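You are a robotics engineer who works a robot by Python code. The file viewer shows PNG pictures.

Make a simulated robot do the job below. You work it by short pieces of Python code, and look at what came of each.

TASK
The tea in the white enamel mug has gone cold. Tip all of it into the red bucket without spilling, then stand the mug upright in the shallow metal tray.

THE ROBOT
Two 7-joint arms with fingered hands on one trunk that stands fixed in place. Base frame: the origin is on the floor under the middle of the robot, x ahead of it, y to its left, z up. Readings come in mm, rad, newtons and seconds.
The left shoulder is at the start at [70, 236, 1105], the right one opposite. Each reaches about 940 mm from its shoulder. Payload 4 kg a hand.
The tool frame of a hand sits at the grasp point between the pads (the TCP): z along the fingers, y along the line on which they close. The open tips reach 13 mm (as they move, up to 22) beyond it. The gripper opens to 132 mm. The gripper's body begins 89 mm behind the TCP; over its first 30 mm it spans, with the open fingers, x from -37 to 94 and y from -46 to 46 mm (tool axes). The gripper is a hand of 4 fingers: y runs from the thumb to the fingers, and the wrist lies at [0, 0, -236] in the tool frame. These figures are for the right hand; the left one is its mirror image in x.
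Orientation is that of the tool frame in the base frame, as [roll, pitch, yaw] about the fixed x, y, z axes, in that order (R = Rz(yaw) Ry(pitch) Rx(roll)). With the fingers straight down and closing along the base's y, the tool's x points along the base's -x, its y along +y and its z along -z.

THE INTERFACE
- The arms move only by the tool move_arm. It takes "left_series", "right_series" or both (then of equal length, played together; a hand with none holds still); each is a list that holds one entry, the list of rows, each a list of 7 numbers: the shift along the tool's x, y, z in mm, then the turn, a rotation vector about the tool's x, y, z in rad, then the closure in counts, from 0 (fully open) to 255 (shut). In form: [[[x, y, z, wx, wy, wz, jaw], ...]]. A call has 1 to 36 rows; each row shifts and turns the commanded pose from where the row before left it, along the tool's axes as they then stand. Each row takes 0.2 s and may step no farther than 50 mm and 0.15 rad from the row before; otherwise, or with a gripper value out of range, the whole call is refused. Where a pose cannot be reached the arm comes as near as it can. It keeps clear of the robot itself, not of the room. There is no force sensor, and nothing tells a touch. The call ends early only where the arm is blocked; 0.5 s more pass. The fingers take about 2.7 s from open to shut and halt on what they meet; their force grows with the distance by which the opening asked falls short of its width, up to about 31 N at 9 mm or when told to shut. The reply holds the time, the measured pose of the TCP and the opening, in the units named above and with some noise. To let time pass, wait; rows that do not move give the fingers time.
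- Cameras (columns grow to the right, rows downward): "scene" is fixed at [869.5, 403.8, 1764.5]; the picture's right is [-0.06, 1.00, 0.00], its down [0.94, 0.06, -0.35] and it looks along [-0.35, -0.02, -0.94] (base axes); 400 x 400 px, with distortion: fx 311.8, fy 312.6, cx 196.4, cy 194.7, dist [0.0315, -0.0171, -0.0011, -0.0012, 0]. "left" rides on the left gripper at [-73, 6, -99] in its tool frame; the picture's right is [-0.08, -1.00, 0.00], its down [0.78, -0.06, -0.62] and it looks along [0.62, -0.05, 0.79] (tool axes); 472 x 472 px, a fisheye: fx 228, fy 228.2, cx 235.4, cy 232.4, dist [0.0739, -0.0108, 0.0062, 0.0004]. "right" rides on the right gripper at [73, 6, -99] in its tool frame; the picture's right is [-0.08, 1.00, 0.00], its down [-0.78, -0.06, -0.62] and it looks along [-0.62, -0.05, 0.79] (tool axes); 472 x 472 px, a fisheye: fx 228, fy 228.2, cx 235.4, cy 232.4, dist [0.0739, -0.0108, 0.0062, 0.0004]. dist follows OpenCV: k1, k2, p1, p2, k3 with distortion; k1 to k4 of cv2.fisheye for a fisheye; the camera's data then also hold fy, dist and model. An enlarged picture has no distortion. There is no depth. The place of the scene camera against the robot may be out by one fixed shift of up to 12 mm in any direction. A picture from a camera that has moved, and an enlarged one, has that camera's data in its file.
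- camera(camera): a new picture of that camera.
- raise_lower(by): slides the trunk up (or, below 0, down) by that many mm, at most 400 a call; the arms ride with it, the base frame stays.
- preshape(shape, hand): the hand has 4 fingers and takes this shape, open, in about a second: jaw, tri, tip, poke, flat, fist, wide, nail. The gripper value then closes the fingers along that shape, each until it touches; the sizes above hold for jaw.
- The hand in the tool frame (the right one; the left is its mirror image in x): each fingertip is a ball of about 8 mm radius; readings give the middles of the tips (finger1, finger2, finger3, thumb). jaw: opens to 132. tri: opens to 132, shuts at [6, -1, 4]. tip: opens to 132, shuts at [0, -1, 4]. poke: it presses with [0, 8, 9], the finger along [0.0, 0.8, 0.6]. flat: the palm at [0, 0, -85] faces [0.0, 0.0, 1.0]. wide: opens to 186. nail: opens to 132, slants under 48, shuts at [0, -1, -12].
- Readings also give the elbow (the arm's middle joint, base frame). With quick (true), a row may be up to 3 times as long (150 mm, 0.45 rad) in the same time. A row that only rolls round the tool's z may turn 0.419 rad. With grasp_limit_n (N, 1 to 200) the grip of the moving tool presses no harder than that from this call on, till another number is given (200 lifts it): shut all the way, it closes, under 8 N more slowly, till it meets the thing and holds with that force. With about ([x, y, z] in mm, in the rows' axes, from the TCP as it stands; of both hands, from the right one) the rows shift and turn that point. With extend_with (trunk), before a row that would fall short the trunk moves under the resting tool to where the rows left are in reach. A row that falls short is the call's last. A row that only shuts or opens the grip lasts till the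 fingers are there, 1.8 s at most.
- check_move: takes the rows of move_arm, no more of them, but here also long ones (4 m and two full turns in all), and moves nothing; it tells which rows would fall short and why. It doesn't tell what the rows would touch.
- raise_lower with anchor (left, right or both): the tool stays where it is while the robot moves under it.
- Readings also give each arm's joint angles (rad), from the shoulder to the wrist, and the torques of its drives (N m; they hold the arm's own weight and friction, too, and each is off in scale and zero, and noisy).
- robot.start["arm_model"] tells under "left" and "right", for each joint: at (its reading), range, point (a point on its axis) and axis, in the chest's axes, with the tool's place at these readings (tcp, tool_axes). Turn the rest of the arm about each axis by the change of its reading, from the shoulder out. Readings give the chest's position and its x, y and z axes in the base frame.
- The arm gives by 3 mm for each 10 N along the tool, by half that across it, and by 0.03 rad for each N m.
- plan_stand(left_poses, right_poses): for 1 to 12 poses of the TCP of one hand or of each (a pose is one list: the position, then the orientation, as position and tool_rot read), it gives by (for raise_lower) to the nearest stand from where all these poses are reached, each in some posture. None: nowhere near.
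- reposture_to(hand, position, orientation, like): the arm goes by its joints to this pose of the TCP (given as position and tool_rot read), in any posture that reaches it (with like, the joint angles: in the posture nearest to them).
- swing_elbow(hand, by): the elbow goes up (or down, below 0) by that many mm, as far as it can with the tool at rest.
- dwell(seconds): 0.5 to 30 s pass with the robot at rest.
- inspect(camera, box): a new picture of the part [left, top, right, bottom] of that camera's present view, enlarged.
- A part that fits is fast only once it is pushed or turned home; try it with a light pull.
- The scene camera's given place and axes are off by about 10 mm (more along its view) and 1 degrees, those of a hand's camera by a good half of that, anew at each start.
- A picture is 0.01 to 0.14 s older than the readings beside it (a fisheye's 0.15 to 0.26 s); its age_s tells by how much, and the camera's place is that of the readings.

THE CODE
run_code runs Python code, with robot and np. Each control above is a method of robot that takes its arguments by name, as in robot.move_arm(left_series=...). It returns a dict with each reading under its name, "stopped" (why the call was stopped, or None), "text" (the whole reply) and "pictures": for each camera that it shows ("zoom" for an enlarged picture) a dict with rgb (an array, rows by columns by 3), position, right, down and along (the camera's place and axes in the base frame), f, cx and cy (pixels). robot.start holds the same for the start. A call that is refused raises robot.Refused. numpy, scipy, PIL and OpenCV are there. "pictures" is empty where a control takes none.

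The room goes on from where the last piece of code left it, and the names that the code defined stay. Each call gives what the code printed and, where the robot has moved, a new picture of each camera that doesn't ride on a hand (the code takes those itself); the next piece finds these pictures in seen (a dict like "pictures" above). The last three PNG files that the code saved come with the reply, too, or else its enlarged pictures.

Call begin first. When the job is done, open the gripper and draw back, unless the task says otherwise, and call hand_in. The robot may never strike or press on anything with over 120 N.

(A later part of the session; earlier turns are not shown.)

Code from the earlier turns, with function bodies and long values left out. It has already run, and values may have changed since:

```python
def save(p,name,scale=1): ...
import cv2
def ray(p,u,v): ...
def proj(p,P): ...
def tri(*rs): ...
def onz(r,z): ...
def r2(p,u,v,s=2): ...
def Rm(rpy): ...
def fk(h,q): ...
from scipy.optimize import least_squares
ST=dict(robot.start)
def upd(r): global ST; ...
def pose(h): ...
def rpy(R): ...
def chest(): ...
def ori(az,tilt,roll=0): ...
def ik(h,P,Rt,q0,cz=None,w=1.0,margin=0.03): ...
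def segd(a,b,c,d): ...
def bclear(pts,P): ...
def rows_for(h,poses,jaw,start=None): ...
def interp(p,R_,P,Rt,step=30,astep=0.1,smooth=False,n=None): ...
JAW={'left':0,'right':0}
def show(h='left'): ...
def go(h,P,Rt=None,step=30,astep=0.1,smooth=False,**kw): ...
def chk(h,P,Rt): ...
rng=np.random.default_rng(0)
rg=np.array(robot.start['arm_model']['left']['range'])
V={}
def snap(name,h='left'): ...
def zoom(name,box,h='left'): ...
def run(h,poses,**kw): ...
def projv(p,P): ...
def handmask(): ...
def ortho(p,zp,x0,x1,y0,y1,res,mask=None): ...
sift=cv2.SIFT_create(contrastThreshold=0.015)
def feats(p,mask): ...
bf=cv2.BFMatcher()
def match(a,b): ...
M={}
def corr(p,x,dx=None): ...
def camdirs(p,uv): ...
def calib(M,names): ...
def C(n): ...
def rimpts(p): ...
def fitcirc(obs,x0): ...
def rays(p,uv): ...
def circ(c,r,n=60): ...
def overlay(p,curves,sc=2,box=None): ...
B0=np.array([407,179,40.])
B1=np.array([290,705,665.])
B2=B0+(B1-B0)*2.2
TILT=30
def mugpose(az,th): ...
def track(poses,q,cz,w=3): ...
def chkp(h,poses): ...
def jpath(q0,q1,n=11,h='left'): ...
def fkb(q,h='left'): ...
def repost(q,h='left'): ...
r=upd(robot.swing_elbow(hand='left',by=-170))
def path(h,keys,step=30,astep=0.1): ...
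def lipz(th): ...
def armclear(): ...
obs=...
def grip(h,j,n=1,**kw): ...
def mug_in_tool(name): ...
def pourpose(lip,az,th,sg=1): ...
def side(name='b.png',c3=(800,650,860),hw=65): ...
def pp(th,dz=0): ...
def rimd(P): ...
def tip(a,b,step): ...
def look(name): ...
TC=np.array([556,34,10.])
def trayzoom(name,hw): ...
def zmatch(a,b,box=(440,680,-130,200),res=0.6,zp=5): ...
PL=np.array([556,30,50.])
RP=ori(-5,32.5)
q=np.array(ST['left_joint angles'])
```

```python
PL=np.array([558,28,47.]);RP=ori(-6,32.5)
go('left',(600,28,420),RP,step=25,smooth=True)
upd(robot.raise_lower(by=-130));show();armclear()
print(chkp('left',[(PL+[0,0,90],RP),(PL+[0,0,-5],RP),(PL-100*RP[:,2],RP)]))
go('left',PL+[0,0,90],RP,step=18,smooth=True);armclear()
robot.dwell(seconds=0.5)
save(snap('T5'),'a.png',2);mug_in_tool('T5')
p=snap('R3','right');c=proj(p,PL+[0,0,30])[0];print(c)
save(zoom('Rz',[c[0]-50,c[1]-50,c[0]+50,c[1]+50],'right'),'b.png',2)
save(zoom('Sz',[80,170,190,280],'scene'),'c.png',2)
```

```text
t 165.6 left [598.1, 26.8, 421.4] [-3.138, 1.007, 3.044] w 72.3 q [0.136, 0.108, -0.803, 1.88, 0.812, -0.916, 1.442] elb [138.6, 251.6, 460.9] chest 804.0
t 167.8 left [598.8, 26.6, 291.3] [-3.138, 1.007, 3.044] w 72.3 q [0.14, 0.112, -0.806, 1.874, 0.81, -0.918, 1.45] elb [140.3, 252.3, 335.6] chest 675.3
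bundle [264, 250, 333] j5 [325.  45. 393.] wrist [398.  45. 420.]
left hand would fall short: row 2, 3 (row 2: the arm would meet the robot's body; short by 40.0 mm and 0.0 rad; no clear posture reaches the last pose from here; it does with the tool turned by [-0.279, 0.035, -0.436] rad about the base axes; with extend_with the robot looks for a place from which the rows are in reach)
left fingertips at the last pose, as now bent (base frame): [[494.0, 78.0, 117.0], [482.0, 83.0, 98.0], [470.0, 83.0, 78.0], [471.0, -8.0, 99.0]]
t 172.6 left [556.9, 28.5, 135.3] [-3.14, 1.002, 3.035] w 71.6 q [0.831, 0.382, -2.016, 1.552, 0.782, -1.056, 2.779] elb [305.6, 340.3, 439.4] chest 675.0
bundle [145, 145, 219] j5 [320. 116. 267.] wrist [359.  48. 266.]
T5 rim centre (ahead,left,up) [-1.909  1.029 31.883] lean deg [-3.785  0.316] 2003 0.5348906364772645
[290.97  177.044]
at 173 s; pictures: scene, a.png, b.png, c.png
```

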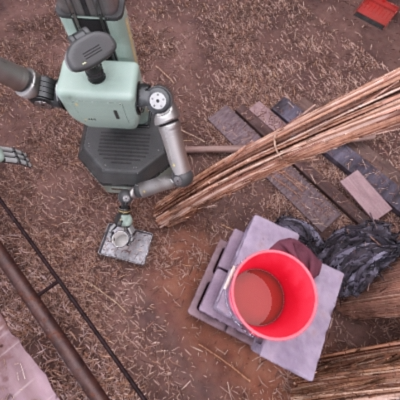

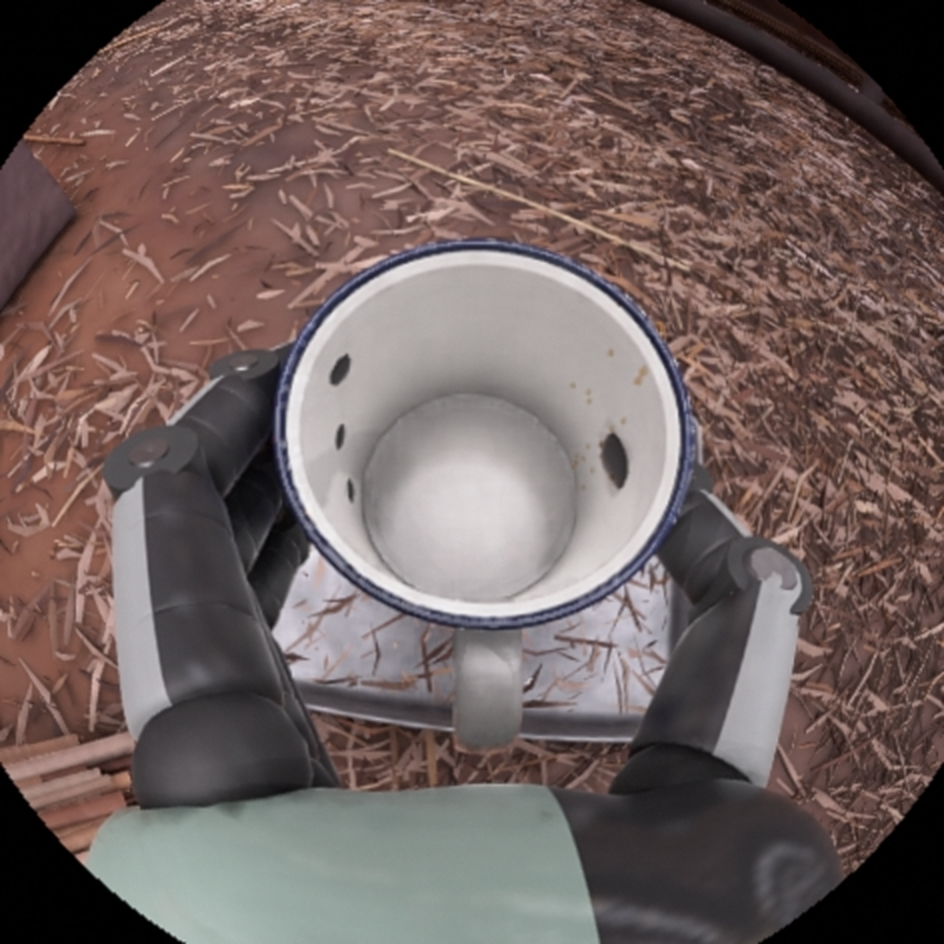

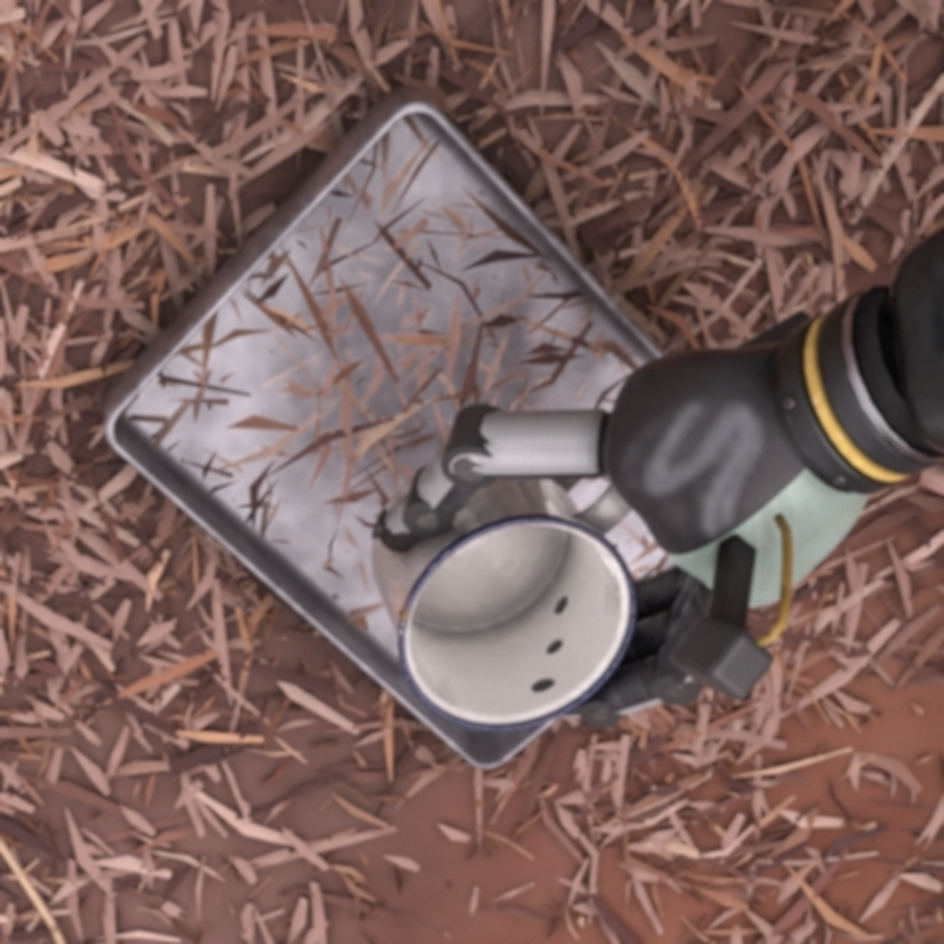

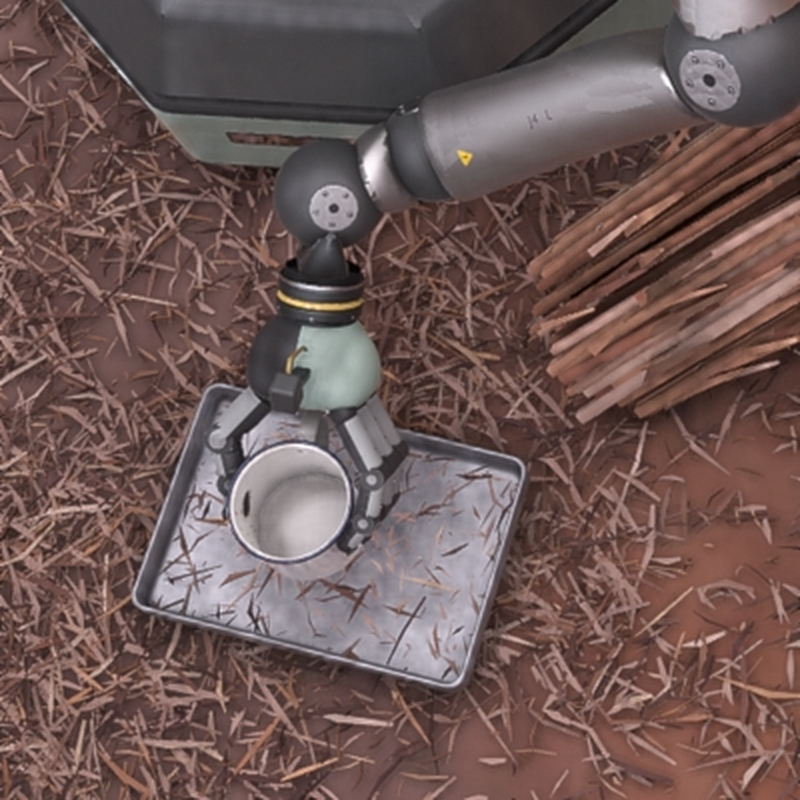

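```python
pts3=[]
for (a,b),v in M.items():
    for ua,ub,_ in v:
        ra,rb=ray(C(a),*ua),ray(C(b),*ub);P,e=tri(ra,rb)
        if e[0]<2.5 and np.arccos(ra[1]@rb[1])>0.08: pts3.append(P)
pts3=np.array(pts3)
b=pts3[(np.hypot(pts3[:,0],pts3[:,1])<330)&(pts3[:,2]>30)];print(b.round())
d=np.array([segd(p,p+1e-3,B0,B2) for p in pts3]);bb=pts3[(d<130)&(pts3[:,2]>50)];print(bb[np.argsort(bb[:,1])].round())
overlay(C('L0'),[[B0+(B1-B0)*t for t in np.linspace(0,1.3,20)]]+[[B0+(B1-B0)*t] for t in (0,.25,.5,.75,1)]+[circ([0,0,150],290)]).save('a.png')
overlay(C('L4'),[[B0+(B1-B0)*t for t in np.linspace(0,1.3,20)]]+[[B0+(B1-B0)*t] for t in (0,.25,.5,.75,1)]).save('b.png')
p=V['R3'];overlay(p,[[B0+(B1-B0)*t for t in np.linspace(0,1.3,20)]]+[[B0+(B1-B0)*t] for t in (0,.25,.5,.75,1)]+[circ([0,0,150],290)]).save('c.png')
```

```text
[[ 33. 121. 322.]
 [ -6. 115. 285.]
 [-52. 136. 267.]
 [119. 147. 305.]
 [ -3. 129. 244.]
 [120. 141. 276.]
 [-72. 183. 238.]
 [103. 206. 280.]
 [ 32. 120. 320.]
 [155.  96. 252.]
 [134. 123. 255.]
 [229. 129. 203.]
 [229. 129. 203.]
 [ 96. 205. 257.]
 [-70. 241. 179.]]
[[448. 108. 144.]
 [418. 208.  86.]
 [417. 208.  86.]
 [416. 210.  94.]
 [520. 216.  56.]
 [428. 217.  77.]
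 [446. 218.  52.]
 [446. 218.  52.]
 [447. 218.  52.]
 [438. 225.  53.]
 [437. 230.  67.]
 [437. 231.  66.]
 [437. 231.  70.]
 [437. 231.  70.]
 [442. 236.  60.]
 [438. 245.  70.]
 [420. 248. 111.]
 [420. 249. 116.]
 [439. 251.  94.]
 [430. 255. 139.]
 [439. 257. 104.]
 [439. 257. 106.]
 [451. 261.  56.]
 [375. 268. 173.]
 [488. 268.  55.]
 [436. 269.  58.]
 [344. 270. 195.]
 [376. 271. 180.]
 [344. 272. 169.]
 [408. 278. 132.]
 [408. 304. 160.]
 [408. 305. 163.]
 [460. 307.  58.]
 [447. 318.  58.]
 [331. 325. 229.]
 [326. 346. 284.]
 [393. 354. 237.]
 [321. 361. 298.]
 [382. 363. 259.]
 [382. 363. 261.]
 [404. 364. 234.]
 [404. 364. 236.]
 [405. 368. 246.]
 [405. 368. 248.]
 [422. 374. 256.]
 [280. 376. 297.]
 [390. 381. 262.]
 [390. 381. 263.]
 [390. 381. 263.]
 [390. 381. 265.]
 [375. 390. 326.]
 [375. 390. 326.]
 [281. 391. 232.]
 [379. 392. 351.]
 [365. 395. 327.]
 [366. 395. 330.]
 [367. 397. 337.]
 [363. 399. 291.]
 [391. 401. 290.]
 [391. 401. 290.]
 [293. 413. 382.]
 [344. 433. 430.]
 [345. 434. 433.]
 [400. 455. 509.]
 [339. 458. 413.]
 [339. 458. 414.]
 [340. 459. 421.]
 [340. 459. 420.]
 [343. 459. 435.]
 [344. 459. 438.]
 [342. 460. 429.]
 [343. 460. 430.]
 [330. 466. 424.]
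 [331. 466. 427.]
 [355. 466. 408.]
 [385. 468. 319.]
 [327. 470. 432.]
 [327. 470. 431.]
 [351. 472. 428.]
 [351. 472. 428.]
 [350. 472. 425.]
 [350. 472. 426.]
 [351. 473. 432.]
 [356. 486. 363.]
 [356. 486. 363.]
 [387. 490. 541.]
 [382. 492. 340.]
 [382. 493. 341.]
 [350. 500. 456.]
 [377. 509. 435.]
 [372. 521. 510.]
 [356. 528. 452.]
 [303. 611. 623.]
 [303. 611. 623.]
 [346. 630. 569.]
 [261. 640. 678.]
 [267. 641. 694.]
 [266. 641. 694.]
 [266. 654. 701.]
 [311. 682. 745.]
 [316. 684. 699.]
 [323. 692. 743.]
 [339. 696. 736.]
 [325. 700. 751.]
 [321. 703. 743.]
 [335. 706. 738.]
 [339. 709. 740.]
 [319. 710. 742.]
 [215. 710. 657.]
 [340. 717. 729.]
 [346. 740. 752.]
 [256. 752. 679.]
 [327. 763. 829.]]
at 173 s; pictures: a.png, b.png, c.png
```

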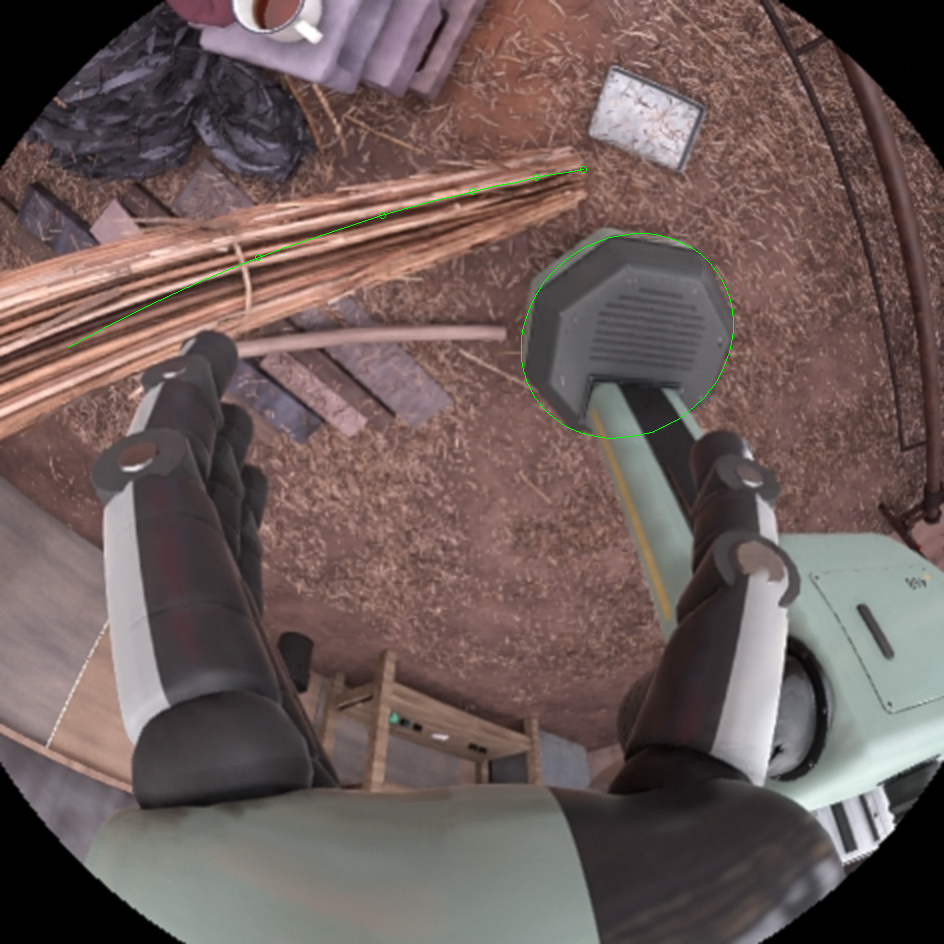

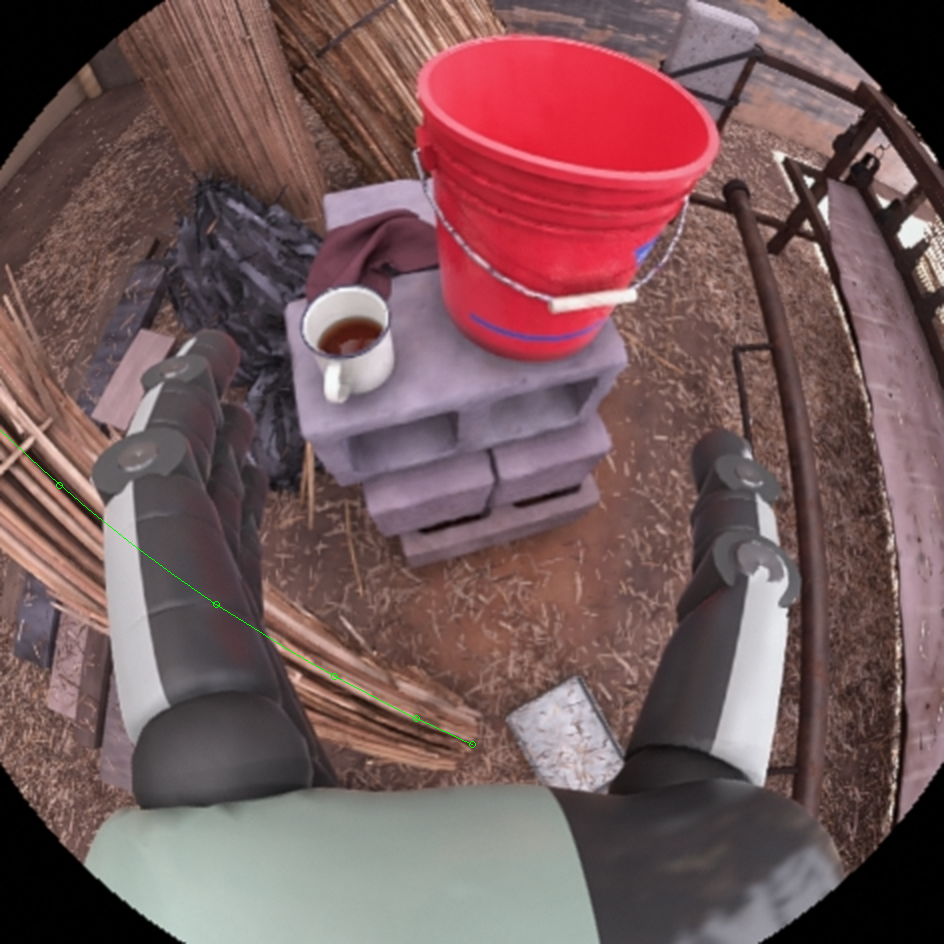

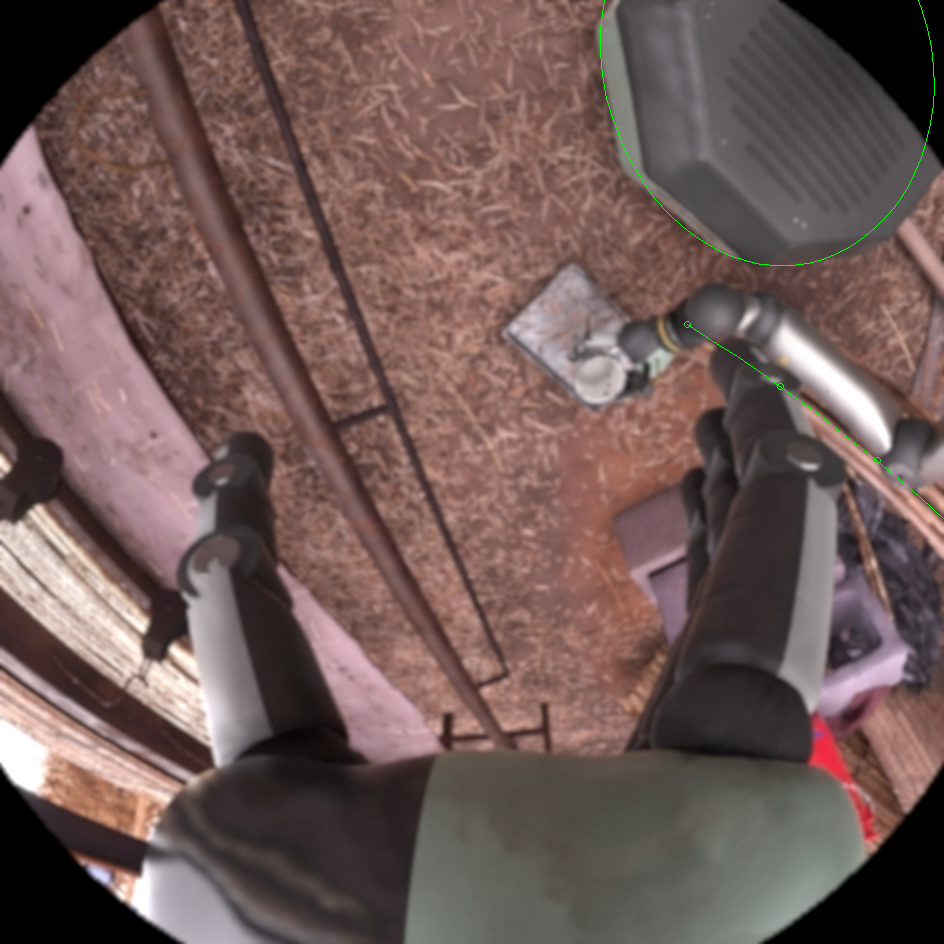

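```python
def based(pts,P):
    ch=[pts[3],pts[4],pts[5],P];Q=np.concatenate([a+(b-a)*np.linspace(0,1,15)[:,None] for a,b in zip(ch[:-1],ch[1:])])
    cyl=np.hypot(np.maximum(np.hypot(Q[:,0],Q[:,1])-280,0),np.maximum(Q[:,2]-280,0)).min()
    box=np.linalg.norm(np.maximum(abs(Q)-[270,270,280],0),axis=1).min()
    return round(cyl),round(box)
c,A=chest();p,_,pts=fk('left',ST['left_joint angles']);print('now',based(c+pts,c+p))
def family(P,Rt,cz,n=25):
    out=[]
    for i in range(n):
        q,e,pts=ik('left',P,Rt,rng.uniform(rg[:,0],rg[:,1]),cz=cz,w=0.3,margin=0.06)
        if e<2: out.append((q,pts))
    return out
import time;t0=time.time()
for cz in (675,740):
  for az in (-35,-20,-5,15):
    P=np.array([575,25,47.]);fam=family(P,ori(az,32.5),cz,14)
    fam.sort(key=lambda a:a[0][6]);print('cz',cz,'az',az)
    for q,pts in fam: print('   ',q.round(2),pts[3].round(),pts[4].round(),based(pts,P),bclear(pts,P))
print(time.time()-t0)
```

```text
now (61, 49)
cz 675 az -35
    [ 0.   -0.22  0.16  1.18 -0.51 -0.35  1.1 ] [100. 163. 335.] [343. 172. 194.] (0, 0) [340, 118, 118]
    [-0.   -0.16  0.06  1.18 -0.47 -0.31  1.19] [ 99. 182. 332.] [345. 175. 195.] (0, 0) [331, 118, 118]
    [ 0.   -0.05 -0.12  1.19 -0.4  -0.25  1.36] [101. 214. 329.] [348. 179. 199.] (2, 0) [312, 118, 118]
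    [ 0.38  0.43 -1.23  1.22  0.17 -0.16  2.3 ] [202. 350. 375.] [359. 186. 208.] (108, 15) [174, 112, 118]
    [ 0.52  0.45 -1.5   1.21  0.28 -0.19  2.49] [233. 357. 394.] [361. 189. 208.] (122, 35) [149, 112, 118]
cz 675 az -20
    [ 1.01  0.18 -2.51  1.2   0.53 -0.8  -2.86] [347. 278. 470.] [371. 157. 217.] (119, 95) [201, 152, 147]
    [ 1.01  0.18 -2.51  1.2   0.53 -0.8  -2.86] [347. 278. 470.] [371. 157. 217.] (119, 95) [201, 152, 147]
    [-0.08 -0.18 -0.12  1.24 -0.1  -0.22  1.3 ] [ 73. 166. 333.] [317. 114. 201.] (0, 0) [359, 153, 147]
    [ 0.05  0.13 -0.65  1.24  0.18 -0.23  1.8 ] [110. 259. 330.] [320. 122. 200.] (3, 0) [284, 153, 147]
    [ 0.45  0.36 -1.47  1.21  0.48 -0.42  2.49] [217. 328. 374.] [330. 141. 196.] (75, 6) [172, 146, 147]
    [ 0.45  0.36 -1.48  1.21  0.49 -0.42  2.5 ] [218. 328. 375.] [330. 142. 196.] (76, 7) [170, 146, 147]
cz 675 az -5
    [ 1.04  0.06 -2.51  1.19  0.18 -1.08 -2.42] [355. 234. 477.] [374.  94. 233.] (99, 101) [239, 193, 173]
    [-0.09 -0.34 -0.1   1.19  0.18 -0.1   1.25] [ 70. 114. 348.] [306.  46. 209.] (0, 0) [393, 193, 173]
    [-0.09 -0.34 -0.1   1.19  0.18 -0.1   1.25] [ 70. 114. 348.] [306.  46. 209.] (0, 0) [393, 193, 173]
    [-0.09 -0.34 -0.1   1.19  0.18 -0.1   1.25] [ 70. 114. 348.] [306.  46. 209.] (0, 0) [393, 193, 173]
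    [-0.09 -0.34 -0.1   1.19  0.18 -0.1   1.25] [ 70. 114. 348.] [306.  46. 209.] (0, 0) [393, 193, 173]
    [-0.09 -0.34 -0.1   1.19  0.18 -0.1   1.25] [ 70. 114. 348.] [306.  46. 209.] (0, 0) [393, 193, 173]
    [ 0.13  0.08 -0.9   1.14  0.59 -0.34  1.99] [133. 237. 333.] [302.  60. 193.] (0, 0) [275, 192, 173]
    [ 0.39  0.22 -1.43  1.12  0.7  -0.59  2.44] [203. 279. 357.] [309.  82. 186.] (31, 0) [204, 184, 173]
    [ 0.63  0.24 -1.86  1.12  0.67 -0.8   2.85] [264. 287. 392.] [327. 101. 190.] (62, 28) [171, 171, 173]
    [ 0.68  0.24 -1.94  1.13  0.65 -0.84  2.94] [276. 286. 400.] [331. 104. 192.] (67, 37) [170, 170, 173]
cz 675 az 15
    [ 0.72  0.05 -2.01  0.98  0.47 -1.21 -2.94] [290. 223. 406.] [349.  39. 201.] (64, 54) [214, 214, 205]
    [ 0.98 -0.2  -2.4   0.92 -0.71 -1.1  -1.55] [336. 145. 469.] [390. -26. 252.] (101, 110) [303, 247, 205]
    [ 0.09 -0.34 -0.45  0.89  0.78 -0.07  1.7 ] [124. 104. 356.] [316. -44. 212.] (0, 0) [363, 247, 205]
    [ 0.09 -0.34 -0.45  0.89  0.78 -0.07  1.7 ] [124. 104. 356.] [316. -44. 212.] (0, 0) [363, 247, 205]
    [ 0.09 -0.34 -0.45  0.89  0.78 -0.07  1.7 ] [124. 104. 356.] [316. -44. 212.] (0, 0) [363, 247, 205]
    [ 0.09 -0.34 -0.45  0.89  0.78 -0.07  1.7 ] [124. 104. 356.] [316. -44. 212.] (0, 0) [363, 247, 205]
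    [ 0.09 -0.34 -0.45  0.89  0.78 -0.07  1.7 ] [124. 104. 356.] [316. -44. 212.] (0, 0) [363, 247, 205]
    [ 0.09 -0.34 -0.45  0.89  0.78 -0.07  1.7 ] [124. 104. 356.] [316. -44. 212.] (0, 0) [363, 247, 205]
    [ 0.09 -0.34 -0.45  0.89  0.78 -0.07  1.7 ] [124. 104. 356.] [316. -44. 212.] (0, 0) [363, 247, 205]
    [ 0.58  0.03 -1.81  0.9   0.75 -1.07  2.94] [255. 215. 381.] [327.  29. 183.] (35, 21) [221, 221, 205]
cz 740 az -35
    [ 0.79  0.14 -2.47  0.75  0.6  -0.33 -2.94] [298. 264. 480.] [377. 194. 218.] (135, 85) [225, 118, 118]
    [ 0.79  0.14 -2.47  0.75  0.6  -0.33 -2.94] [298. 264. 480.] [377. 194. 218.] (135, 85) [225, 118, 118]
    [ 0.8   0.13 -2.51  0.75  0.61 -0.34 -2.91] [300. 262. 481.] [378. 194. 219.] (136, 87) [227, 118, 118]
    [ 0.8   0.13 -2.51  0.75  0.61 -0.34 -2.91] [300. 262. 481.] [378. 194. 219.] (136, 87) [227, 118, 118]
    [ 0.8   0.13 -2.51  0.75  0.61 -0.34 -2.91] [300. 262. 481.] [378. 194. 219.] (136, 87) [227, 118, 118]
    [ 0.21 -0.34  0.69  0.75 -0.61 -0.34  0.55] [163. 136. 419.] [342. 161. 202.] (29, 8) [344, 118, 118]
    [ 0.15 -0.18  0.21  0.78 -0.51 -0.13  0.97] [149. 178. 406.] [351. 175. 209.] (38, 9) [320, 118, 118]
    [ 0.18  0.07 -0.47  0.84 -0.21  0.05  1.6 ] [157. 245. 403.] [359. 176. 220.] (62, 18) [273, 118, 118]
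    [ 0.22  0.14 -0.69  0.85 -0.09  0.08  1.8 ] [168. 264. 408.] [359. 174. 221.] (71, 22) [256, 118, 118]
    [ 0.37  0.25 -1.18  0.84  0.17  0.06  2.24] [203. 291. 424.] [357. 173. 219.] (91, 34) [221, 118, 118]
cz 740 az -20
    [ 0.75  0.12 -2.34  0.8   0.54 -0.58 -2.94] [289. 253. 471.] [354. 150. 216.] (101, 66) [230, 152, 147]
    [ 0.75  0.12 -2.34  0.8   0.54 -0.58 -2.94] [289. 253. 471.] [354. 150. 216.] (101, 66) [230, 152, 147]
    [ 0.81  0.08 -2.51  0.82  0.51 -0.66 -2.76] [303. 241. 482.] [363. 150. 222.] (109, 77) [242, 152, 147]
    [ 0.81  0.08 -2.51  0.82  0.51 -0.66 -2.76] [303. 241. 482.] [363. 150. 222.] (109, 77) [242, 152, 147]
    [ 0.08 -0.34  0.32  0.86 -0.31 -0.05  0.91] [124. 127. 413.] [323. 114. 213.] (5, 0) [372, 153, 147]
    [ 0.06 -0.18 -0.08  0.88 -0.12  0.01  1.28] [120. 168. 402.] [326. 116. 217.] (7, 0) [345, 153, 147]
    [ 0.06 -0.15 -0.16  0.88 -0.07  0.02  1.36] [121. 177. 400.] [326. 116. 217.] (8, 0) [338, 153, 147]
    [ 0.17  0.07 -0.77  0.87  0.24 -0.02  1.94] [151. 237. 402.] [325. 117. 215.] (26, 2) [281, 153, 147]
    [ 0.46  0.19 -1.58  0.81  0.52 -0.25  2.65] [221. 270. 429.] [329. 133. 207.] (63, 21) [225, 152, 147]
cz 740 az -5
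    [ 0.82 -0.03 -2.51  0.81  0.24 -0.91 -2.44] [305. 204. 485.] [362.  91. 233.] (88, 80) [272, 193, 173]
    [ 0.06 -0.34  0.02  0.82  0.11  0.13  1.25] [121. 118. 415.] [316.  51. 224.] (0, 0) [380, 193, 173]
    [ 0.06 -0.34  0.02  0.82  0.11  0.13  1.25] [121. 118. 415.] [316.  51. 224.] (0, 0) [380, 193, 173]
    [ 0.07 -0.31 -0.07  0.81  0.16  0.12  1.34] [121. 126. 413.] [316.  50. 224.] (0, 0) [374, 193, 173]
    [ 0.08 -0.24 -0.26  0.8   0.28  0.09  1.52] [126. 144. 408.] [315.  48. 222.] (0, 0) [358, 193, 173]
    [ 0.1  -0.18 -0.42  0.78  0.36  0.05  1.68] [132. 158. 406.] [313.  47. 220.] (0, 0) [344, 193, 173]
    [ 0.51  0.07 -1.8   0.7   0.62 -0.58  2.94] [233. 226. 433.] [320.  89. 202.] (41, 19) [251, 193, 173]
cz 740 az 15
    [ 0.52 -0.19 -1.91  0.38  0.47 -0.87 -2.94] [227. 140. 444.] [332.  21. 211.] (26, 29) [321, 247, 205]
    [ 0.68 -0.17 -2.22  0.53  0.02 -1.03 -2.36] [266. 150. 465.] [362.  17. 236.] (63, 68) [311, 247, 205]
    [ 0.72 -0.3  -2.51  0.43 -0.4  -0.92 -1.81] [266. 114. 479.] [372. -14. 251.] (72, 80) [346, 247, 205]
47.60842704772949
at 173 s; pictures: none, as the robot has not moved
```

```python
upd(robot.raise_lower(by=70));show();armclear()
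for x_,az in [(560,-25),(575,-15),(575,-20),(575,-25),(575,-30),(560,-35)]:
    Rt=ori(az,33);P=np.array([x_,25,47.])
    print(x_,az,chkp('left',[(P+[0,0,150],Rt),(P+[0,0,50],Rt),(P,Rt),(P+[0,0,-10],Rt),(P+[0,0,-20],Rt)]).split('\n')[0][:200])
```

```text
t 174.6 left [558.0, 29.0, 206.4] [-3.139, 1.001, 3.036] w 71.6 q [0.834, 0.384, -2.018, 1.555, 0.778, -1.058, 2.782] elb [306.7, 341.7, 511.7] chest 743.3
bundle [185, 185, 263] j5 [320. 117. 336.] wrist [358.  49. 335.]
560 -25 every row is in reach
575 -15 every row is in reach
575 -20 every row is in reach
575 -25 every row is in reach
575 -30 every row is in reach
560 -35 every row is in reach
at 175 s; pictures: scene
```

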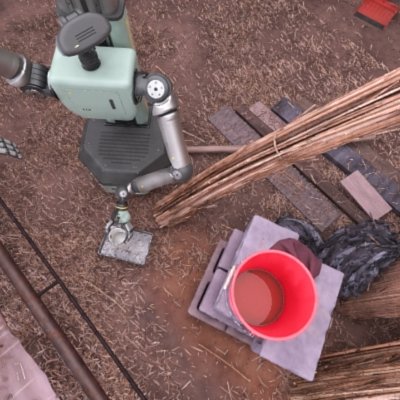

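```python
PL=np.array([569,19,47.]);RP=ori(-18,33.2)
txt=chkp('left',[(PL+[0,0,150],RP),(PL+[0,0,50],RP),(PL,RP),(PL+[0,0,-15],RP)]);print(txt)
if txt.startswith('every'):
    for dz in (150,100,60,30):
        go('left',PL+[0,0,dz],RP,step=12,astep=0.04,smooth=True);armclear()
        c,A=chest();p,_,pts=fk('left',ST['left_joint angles'])
        if min(bclear(c+pts,c+p))<135: break
robot.dwell(seconds=0.5)
save(snap('T6'),'a.png',2);mug_in_tool('T6')
p=snap('R3','right');c=proj(p,PL+[-40,30,30])[0]
save(zoom('Rz',[c[0]-60,c[1]-60,c[0]+60,c[1]+60],'right'),'b.png',2)
save(zoom('Sz',[80,170,190,280],'scene'),'c.png',2);print(ST['left_joint torques'])
```

```text
every row is in reach
left fingertips at the last pose, as now bent (base frame): [[598.0, 54.0, 49.0], [587.0, 62.0, 30.0], [574.0, 65.0, 11.0], [557.0, -25.0, 31.0]]
t 176.8 left [568.5, 19.5, 197.2] [-3.141, 0.99, 2.83] w 71.6 q [0.684, 0.487, -1.737, 1.552, 0.546, -0.757, 2.625] elb [269.0, 371.2, 494.3] chest 743.7
bundle [163, 163, 256] j5 [335. 143. 338.] wrist [379.  79. 329.]
t 178.5 left [569.9, 19.1, 147.5] [-3.139, 0.99, 2.832] w 71.6 q [0.597, 0.408, -1.696, 1.354, 0.553, -0.632, 2.625] elb [252.7, 343.1, 470.6] chest 745.4
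bundle [177, 177, 225] j5 [333. 136. 296.] wrist [383.  78. 280.]
t 180.1 left [568.2, 20.6, 105.4] [-3.139, 0.99, 2.832] w 71.6 q [0.511, 0.337, -1.63, 1.176, 0.552, -0.506, 2.606] elb [234.0, 323.1, 449.6] chest 745.6
bundle [194, 191, 196] j5 [325. 132. 260.] wrist [380.  80. 239.]
t 181.4 left [567.7, 17.7, 78.6] [3.136, 0.996, 2.817] w 71.6 q [0.482, 0.264, -1.623, 1.014, 0.553, -0.41, 2.628] elb [228.8, 295.1, 440.4] chest 745.6
bundle [210, 186, 179] j5 [324. 126. 236.] wrist [381.  79. 210.]
T6 rim centre (ahead,left,up) [-1.961  1.053 32.026] lean deg [-3.907  0.366] 2123 0.4878001604628608
[10.92, -1.61, 4.04, 4.3, 1.32, 0.61, -0.08]
at 182 s; pictures: scene, a.png, b.png, c.png
```

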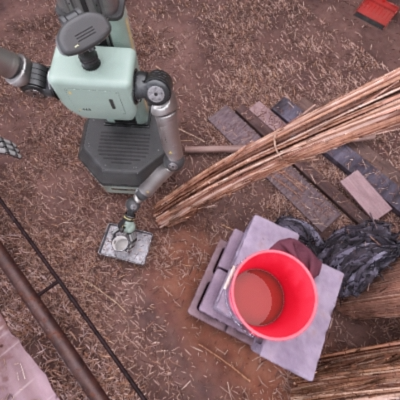

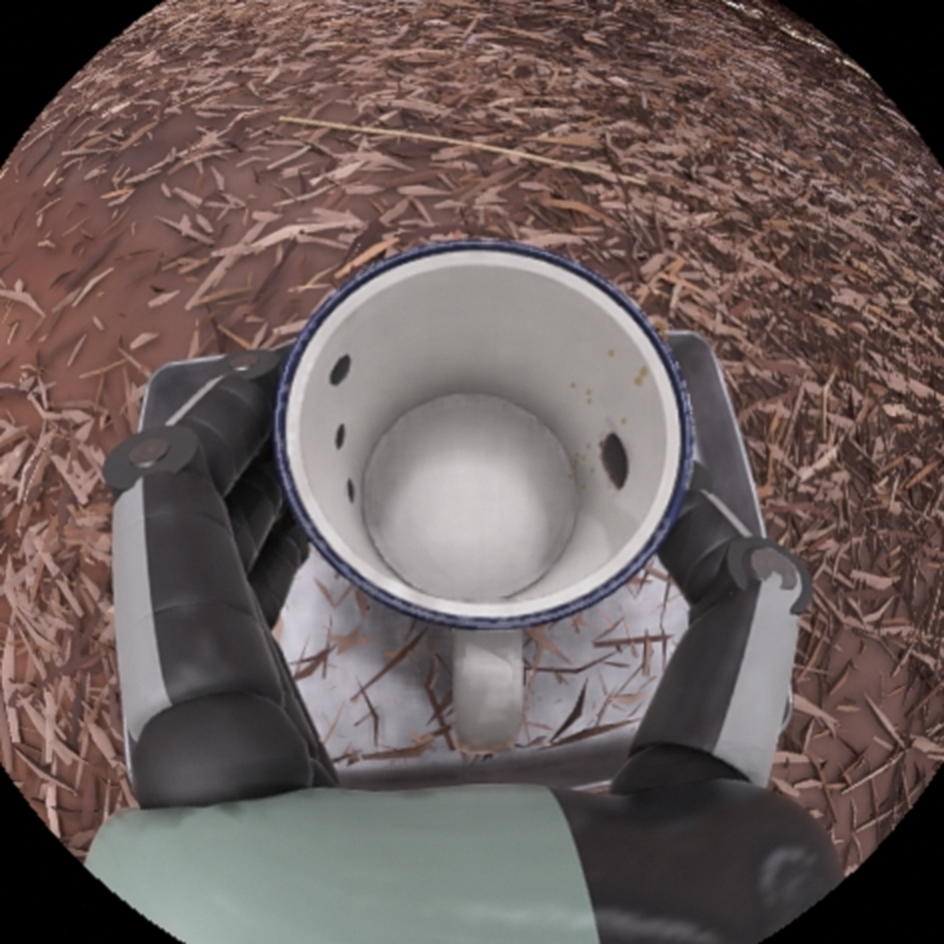

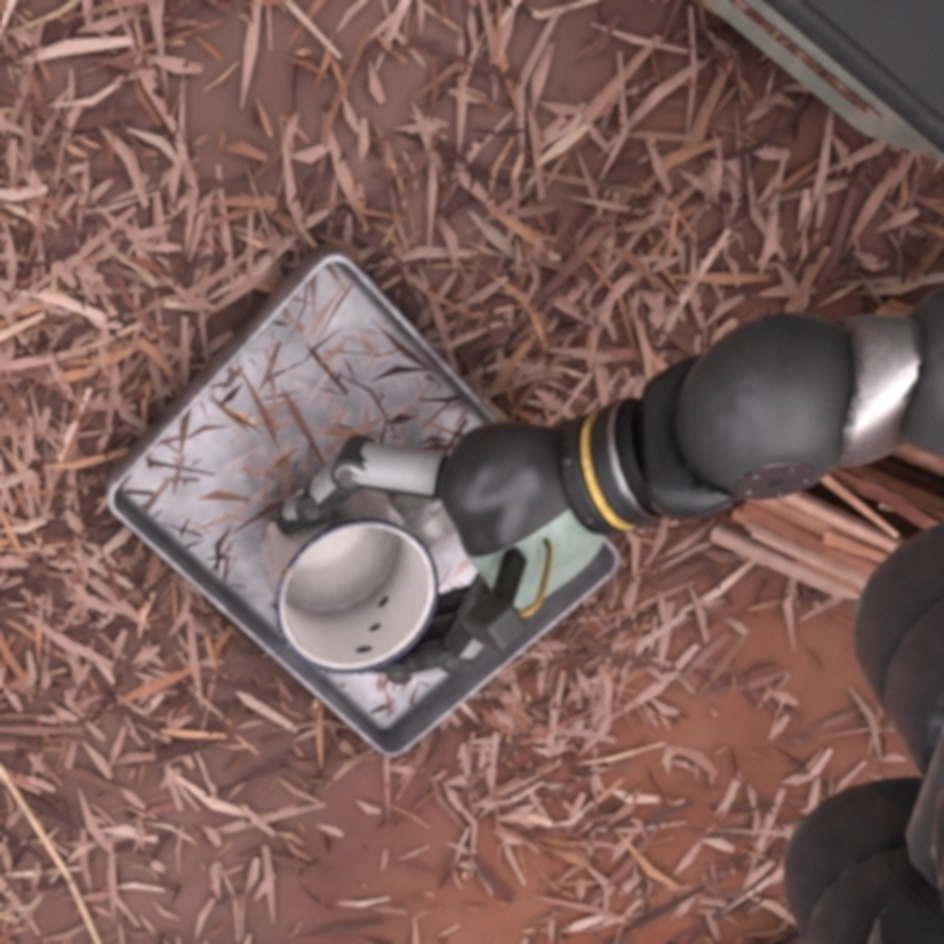

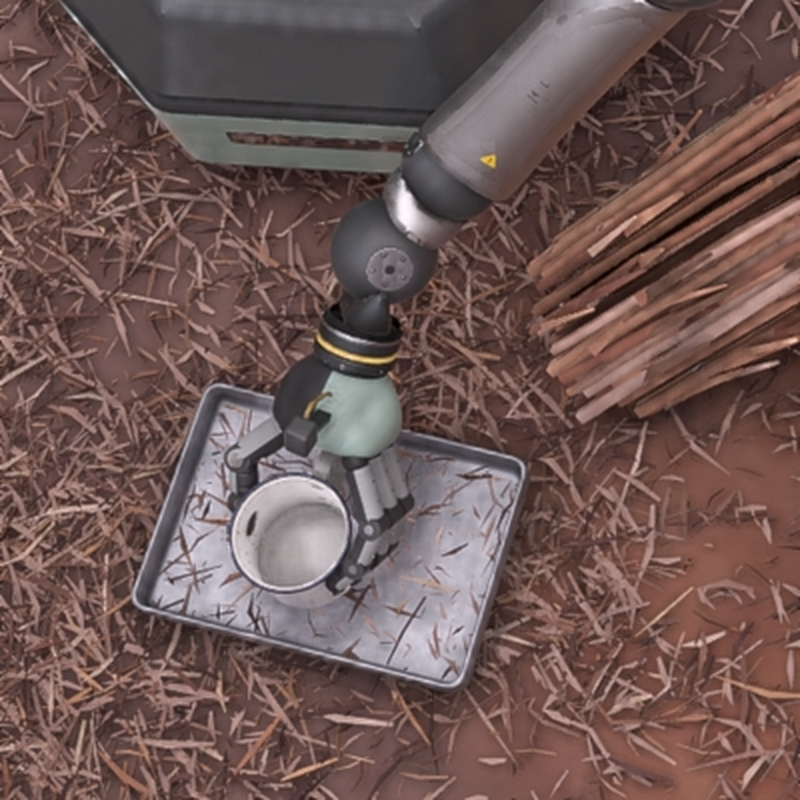

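```python
def nudge(d,n=1,h='left'):
    _,R_=pose(h);row=[float(x) for x in np.r_[R_.T@np.array(d,float)/n,0,0,0,JAW[h]]]
    return upd(robot.move_arm(**{h+'_series':[[row]*n]}))
def tqm(n=2):
    T=[];Ps=[]
    for i in range(n):
        upd(robot.dwell(seconds=0.5));T.append(ST['left_joint torques']);Ps.append(ST['left_position'])
    return np.mean(T,0),np.mean(Ps,0)
nudge([0,0,-14],4)
nudge([0,0,-5],2);base,p0=tqm(3);print(p0,base)
tot=0
for i in range(7):
    nudge([0,0,-2.5]);tot+=2.5;T,p=tqm();print(tot,p,(T-base).round(2),ST['left_tool_rot'])
    if np.abs((T-base)[[4,5]]).max()>0.35 or abs((T-base)[0])>2: break
save(snap('T7'),'a.png',2);mug_in_tool('T7')
```

```text
[568.833  16.867  59.767] [11.087 -1.367  3.82   4.307  1.517  0.45  -0.13 ]
2.5 [568.95  16.8   57.25] [-0.   -0.25 -0.17 -0.29 -0.03 -0.02  0.  ] [3.138, 0.996, 2.817]
5.0 [568.2   18.25  53.9 ] [-0.06 -0.07 -0.25 -0.45  0.01 -0.06  0.01] [3.136, 0.996, 2.817]
7.5 [569.65  16.85  52.6 ] [-0.09 -0.23 -0.18 -0.49  0.01 -0.03 -0.03] [3.138, 0.996, 2.817]
10.0 [569.4   16.15  48.7 ] [-0.13  0.03 -0.44 -0.54 -0.06 -0.1   0.02] [3.138, 0.996, 2.817]
12.5 [569.1  18.   49.2] [-1.72  0.69 -1.16 -1.62 -1.01 -0.4   0.06] [3.133, 0.998, 2.814]
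T7 rim centre (ahead,left,up) [-1.338  0.87  32.404] lean deg [-2.57   0.121] 2120 0.5561137243474548
at 193 s; pictures: scene, a.png
```

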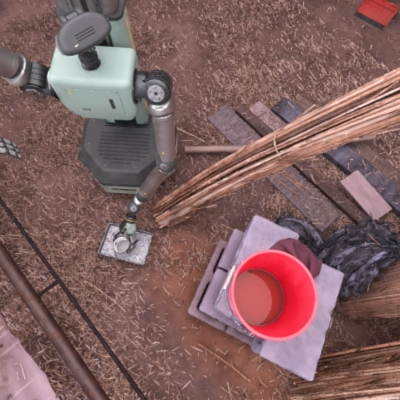

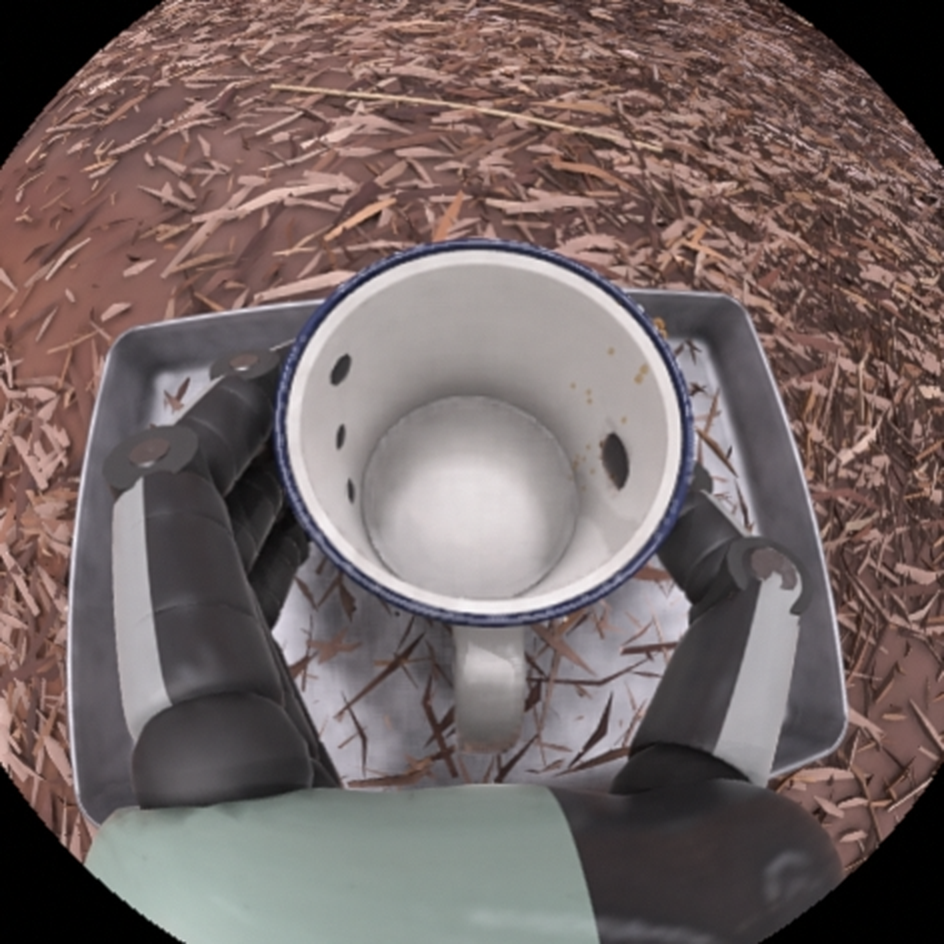

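```python
upd(robot.move_arm(left_series=[[[0,0,0,0,0,0,j] for j in (130,120,112,106,100,94,86,76,66,56,46,36,26,20)]]));JAW['left']=20
upd(robot.dwell(seconds=1));show();print(ST['left_fingertips'],ST['left_joint torques'])
save(snap('T8'),'a.png',2);mug_in_tool('T8')
p,R_=pose('left');print(chkp('left',[(p+[0,0,60],R_),(p+[20,0,130],R_)]))
```

```text
t 199.8 left [568.5, 16.4, 45.8] [3.138, 0.995, 2.817] w 120.6 q [0.506, 0.162, -1.758, 0.785, 0.565, -0.358, 2.803] elb [234.3, 264.0, 438.0] chest 744.9
[[-23.2, 69.1, 4.5], [-0.3, 68.9, 5.3], [23.0, 69.4, 5.5], [-0.2, -69.9, 2.9]] [10.62, -1.87, 3.25, 3.11, 1.28, 0.3, -0.12]
T8 rim centre (ahead,left,up) [-0.67   1.126 34.305] lean deg [-2.775 -0.087] 2246 0.549929427489964
every row is in reach
left fingertips at the last pose, as now bent (base frame): [[627.0, 77.0, 194.0], [615.0, 81.0, 174.0], [603.0, 85.0, 155.0], [570.0, -50.0, 175.0]]
at 200 s; pictures: scene, a.png
```

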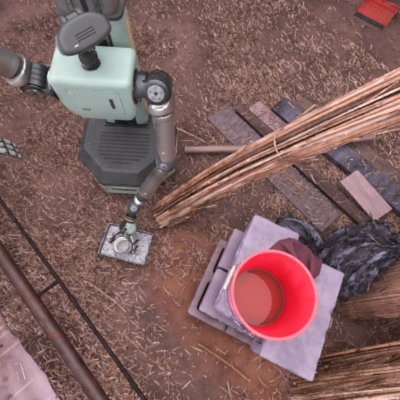

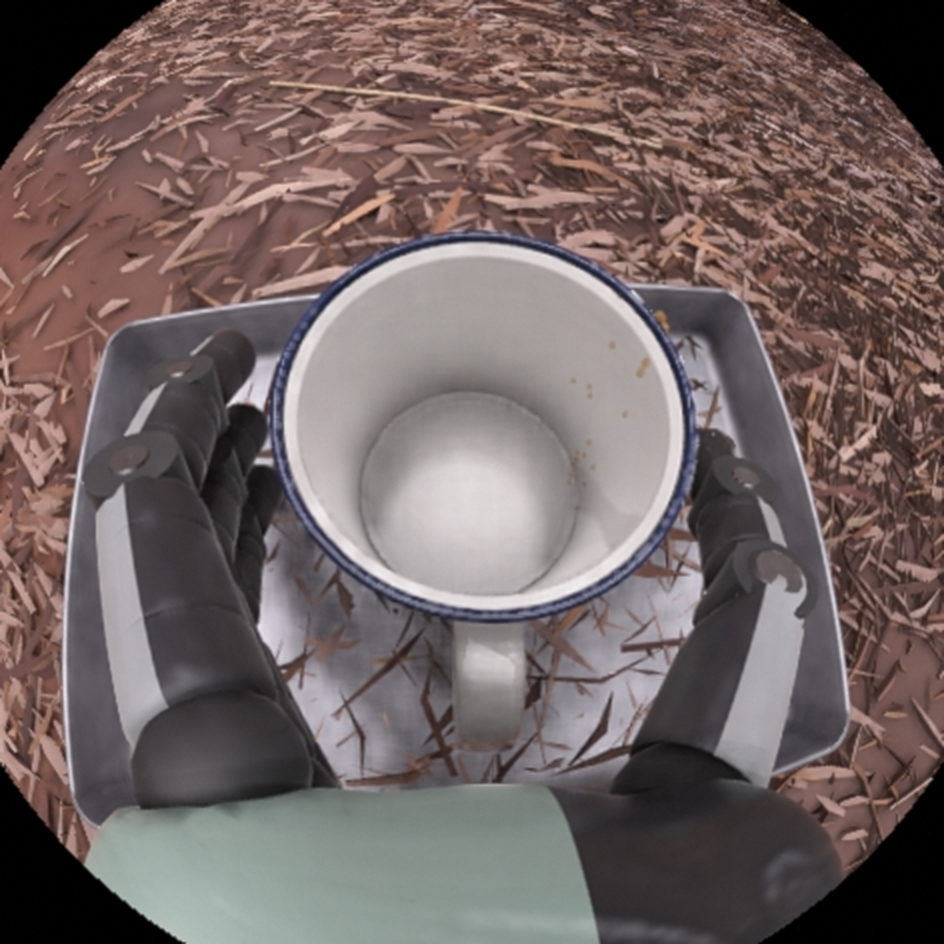

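```python
nudge([0,0,70],10);show();armclear()
grip('left',0)
upd(robot.raise_lower(by=100));robot.dwell(seconds=0.5);save(snap('T9'),'a.png',2)
obs=[rays(C('T9'),rimpts(V['T9']))]
r=least_squares(lambda x:np.hypot(*((obs[0][0]+obs[0][1]*((x[2]-obs[0][0][2])/obs[0][1][:,2])[:,None])[:,:2]-x[:2]).T)-43,[569,18,80],loss='soft_l1');print('rim',r.x,len(obs[0][1]))
upd(robot.raise_lower(by=260));show();armclear()
robot.dwell(seconds=2)
save(zoom('E1',[90,210,160,280],'scene'),'b.png',2)
save(zoom('E2',[180,190,350,360],'scene'),'c.png',2)
```

```text
t 202.3 left [567.9, 16.7, 117.8] [3.136, 0.993, 2.816] w 120.6 q [0.522, 0.351, -1.627, 1.218, 0.546, -0.525, 2.587] elb [237.0, 325.7, 451.9] chest 745.0
bundle [191, 190, 204] j5 [327. 131. 268.] wrist [381.  78. 249.]
0 130.7 [[-23.1, 74.9, 4.8], [0.0, 74.3, 4.8], [22.2, 73.6, 5.2], [-0.4, -75.7, 2.6]]
Traceback (most recent call last):
  File "code47", line 4, in <module>
    obs=[rays(C('T9'),rimpts(V['T9']))]
                      ~~~~~~^^^^^^^^^
  File "code8", line 31, in rimpts
    m&=lab==(1+np.argmax(st[1:,2]*st[1:,3]))
               ~~~~~~~~~^^^^^^^^^^^^^^^^^^^
ValueError: attempt to get argmax of an empty sequence
at 205 s; pictures: scene, a.png
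```

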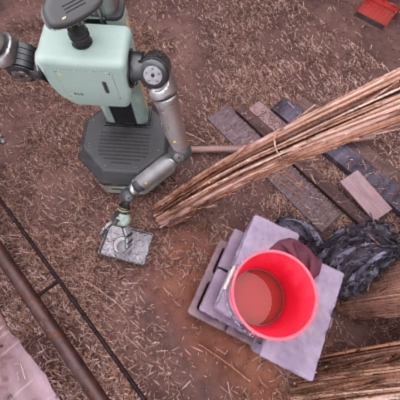

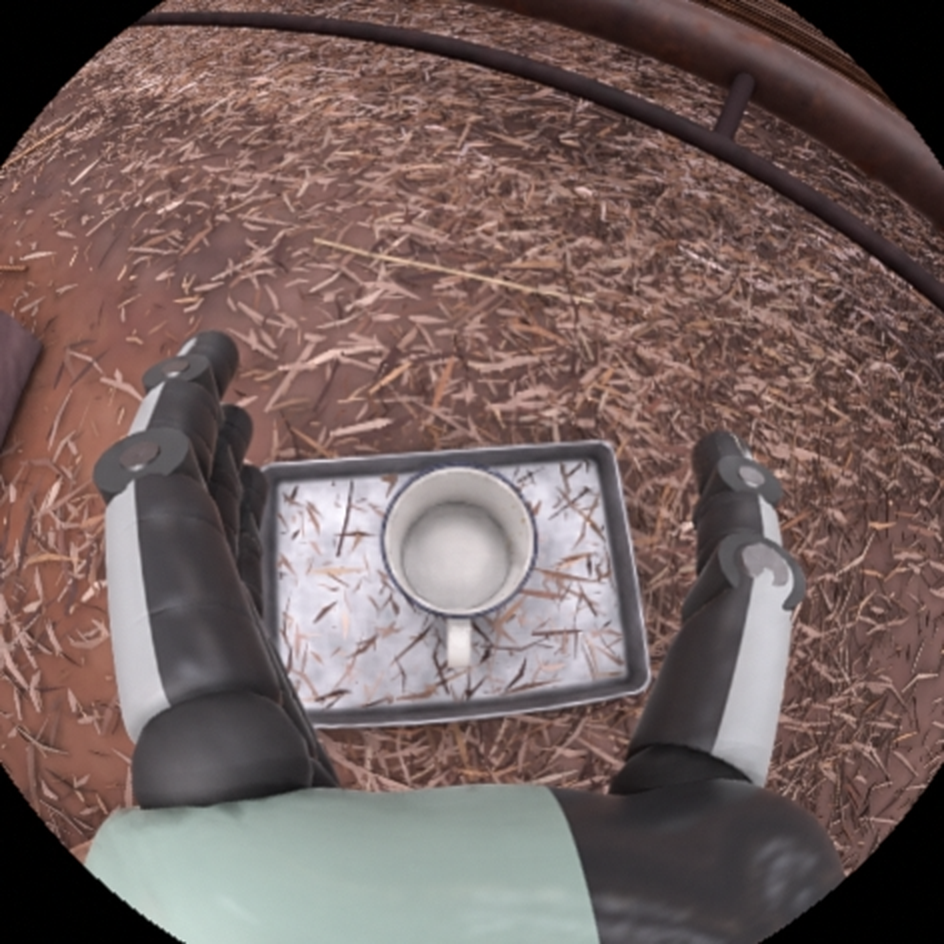

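```python
upd(robot.raise_lower(by=260));show();armclear()
robot.dwell(seconds=2)
save(zoom('E1',[90,210,160,280],'scene'),'a.png',2)
save(zoom('E2',[180,190,350,360],'scene'),'b.png',2)
save(zoom('E3',[140,0,400,260],'scene'),'c.png',2)
```

```text
t 209.0 left [570.4, 17.4, 476.7] [3.137, 0.992, 2.816] w 130.8 q [0.524, 0.356, -1.628, 1.23, 0.548, -0.531, 2.585] elb [236.1, 326.2, 809.8] chest 1102.6
bundle [391, 391, 439] j5 [327. 131. 628.] wrist [381.  78. 609.]
at 211 s; pictures: scene, a.png, b.png, c.png
```

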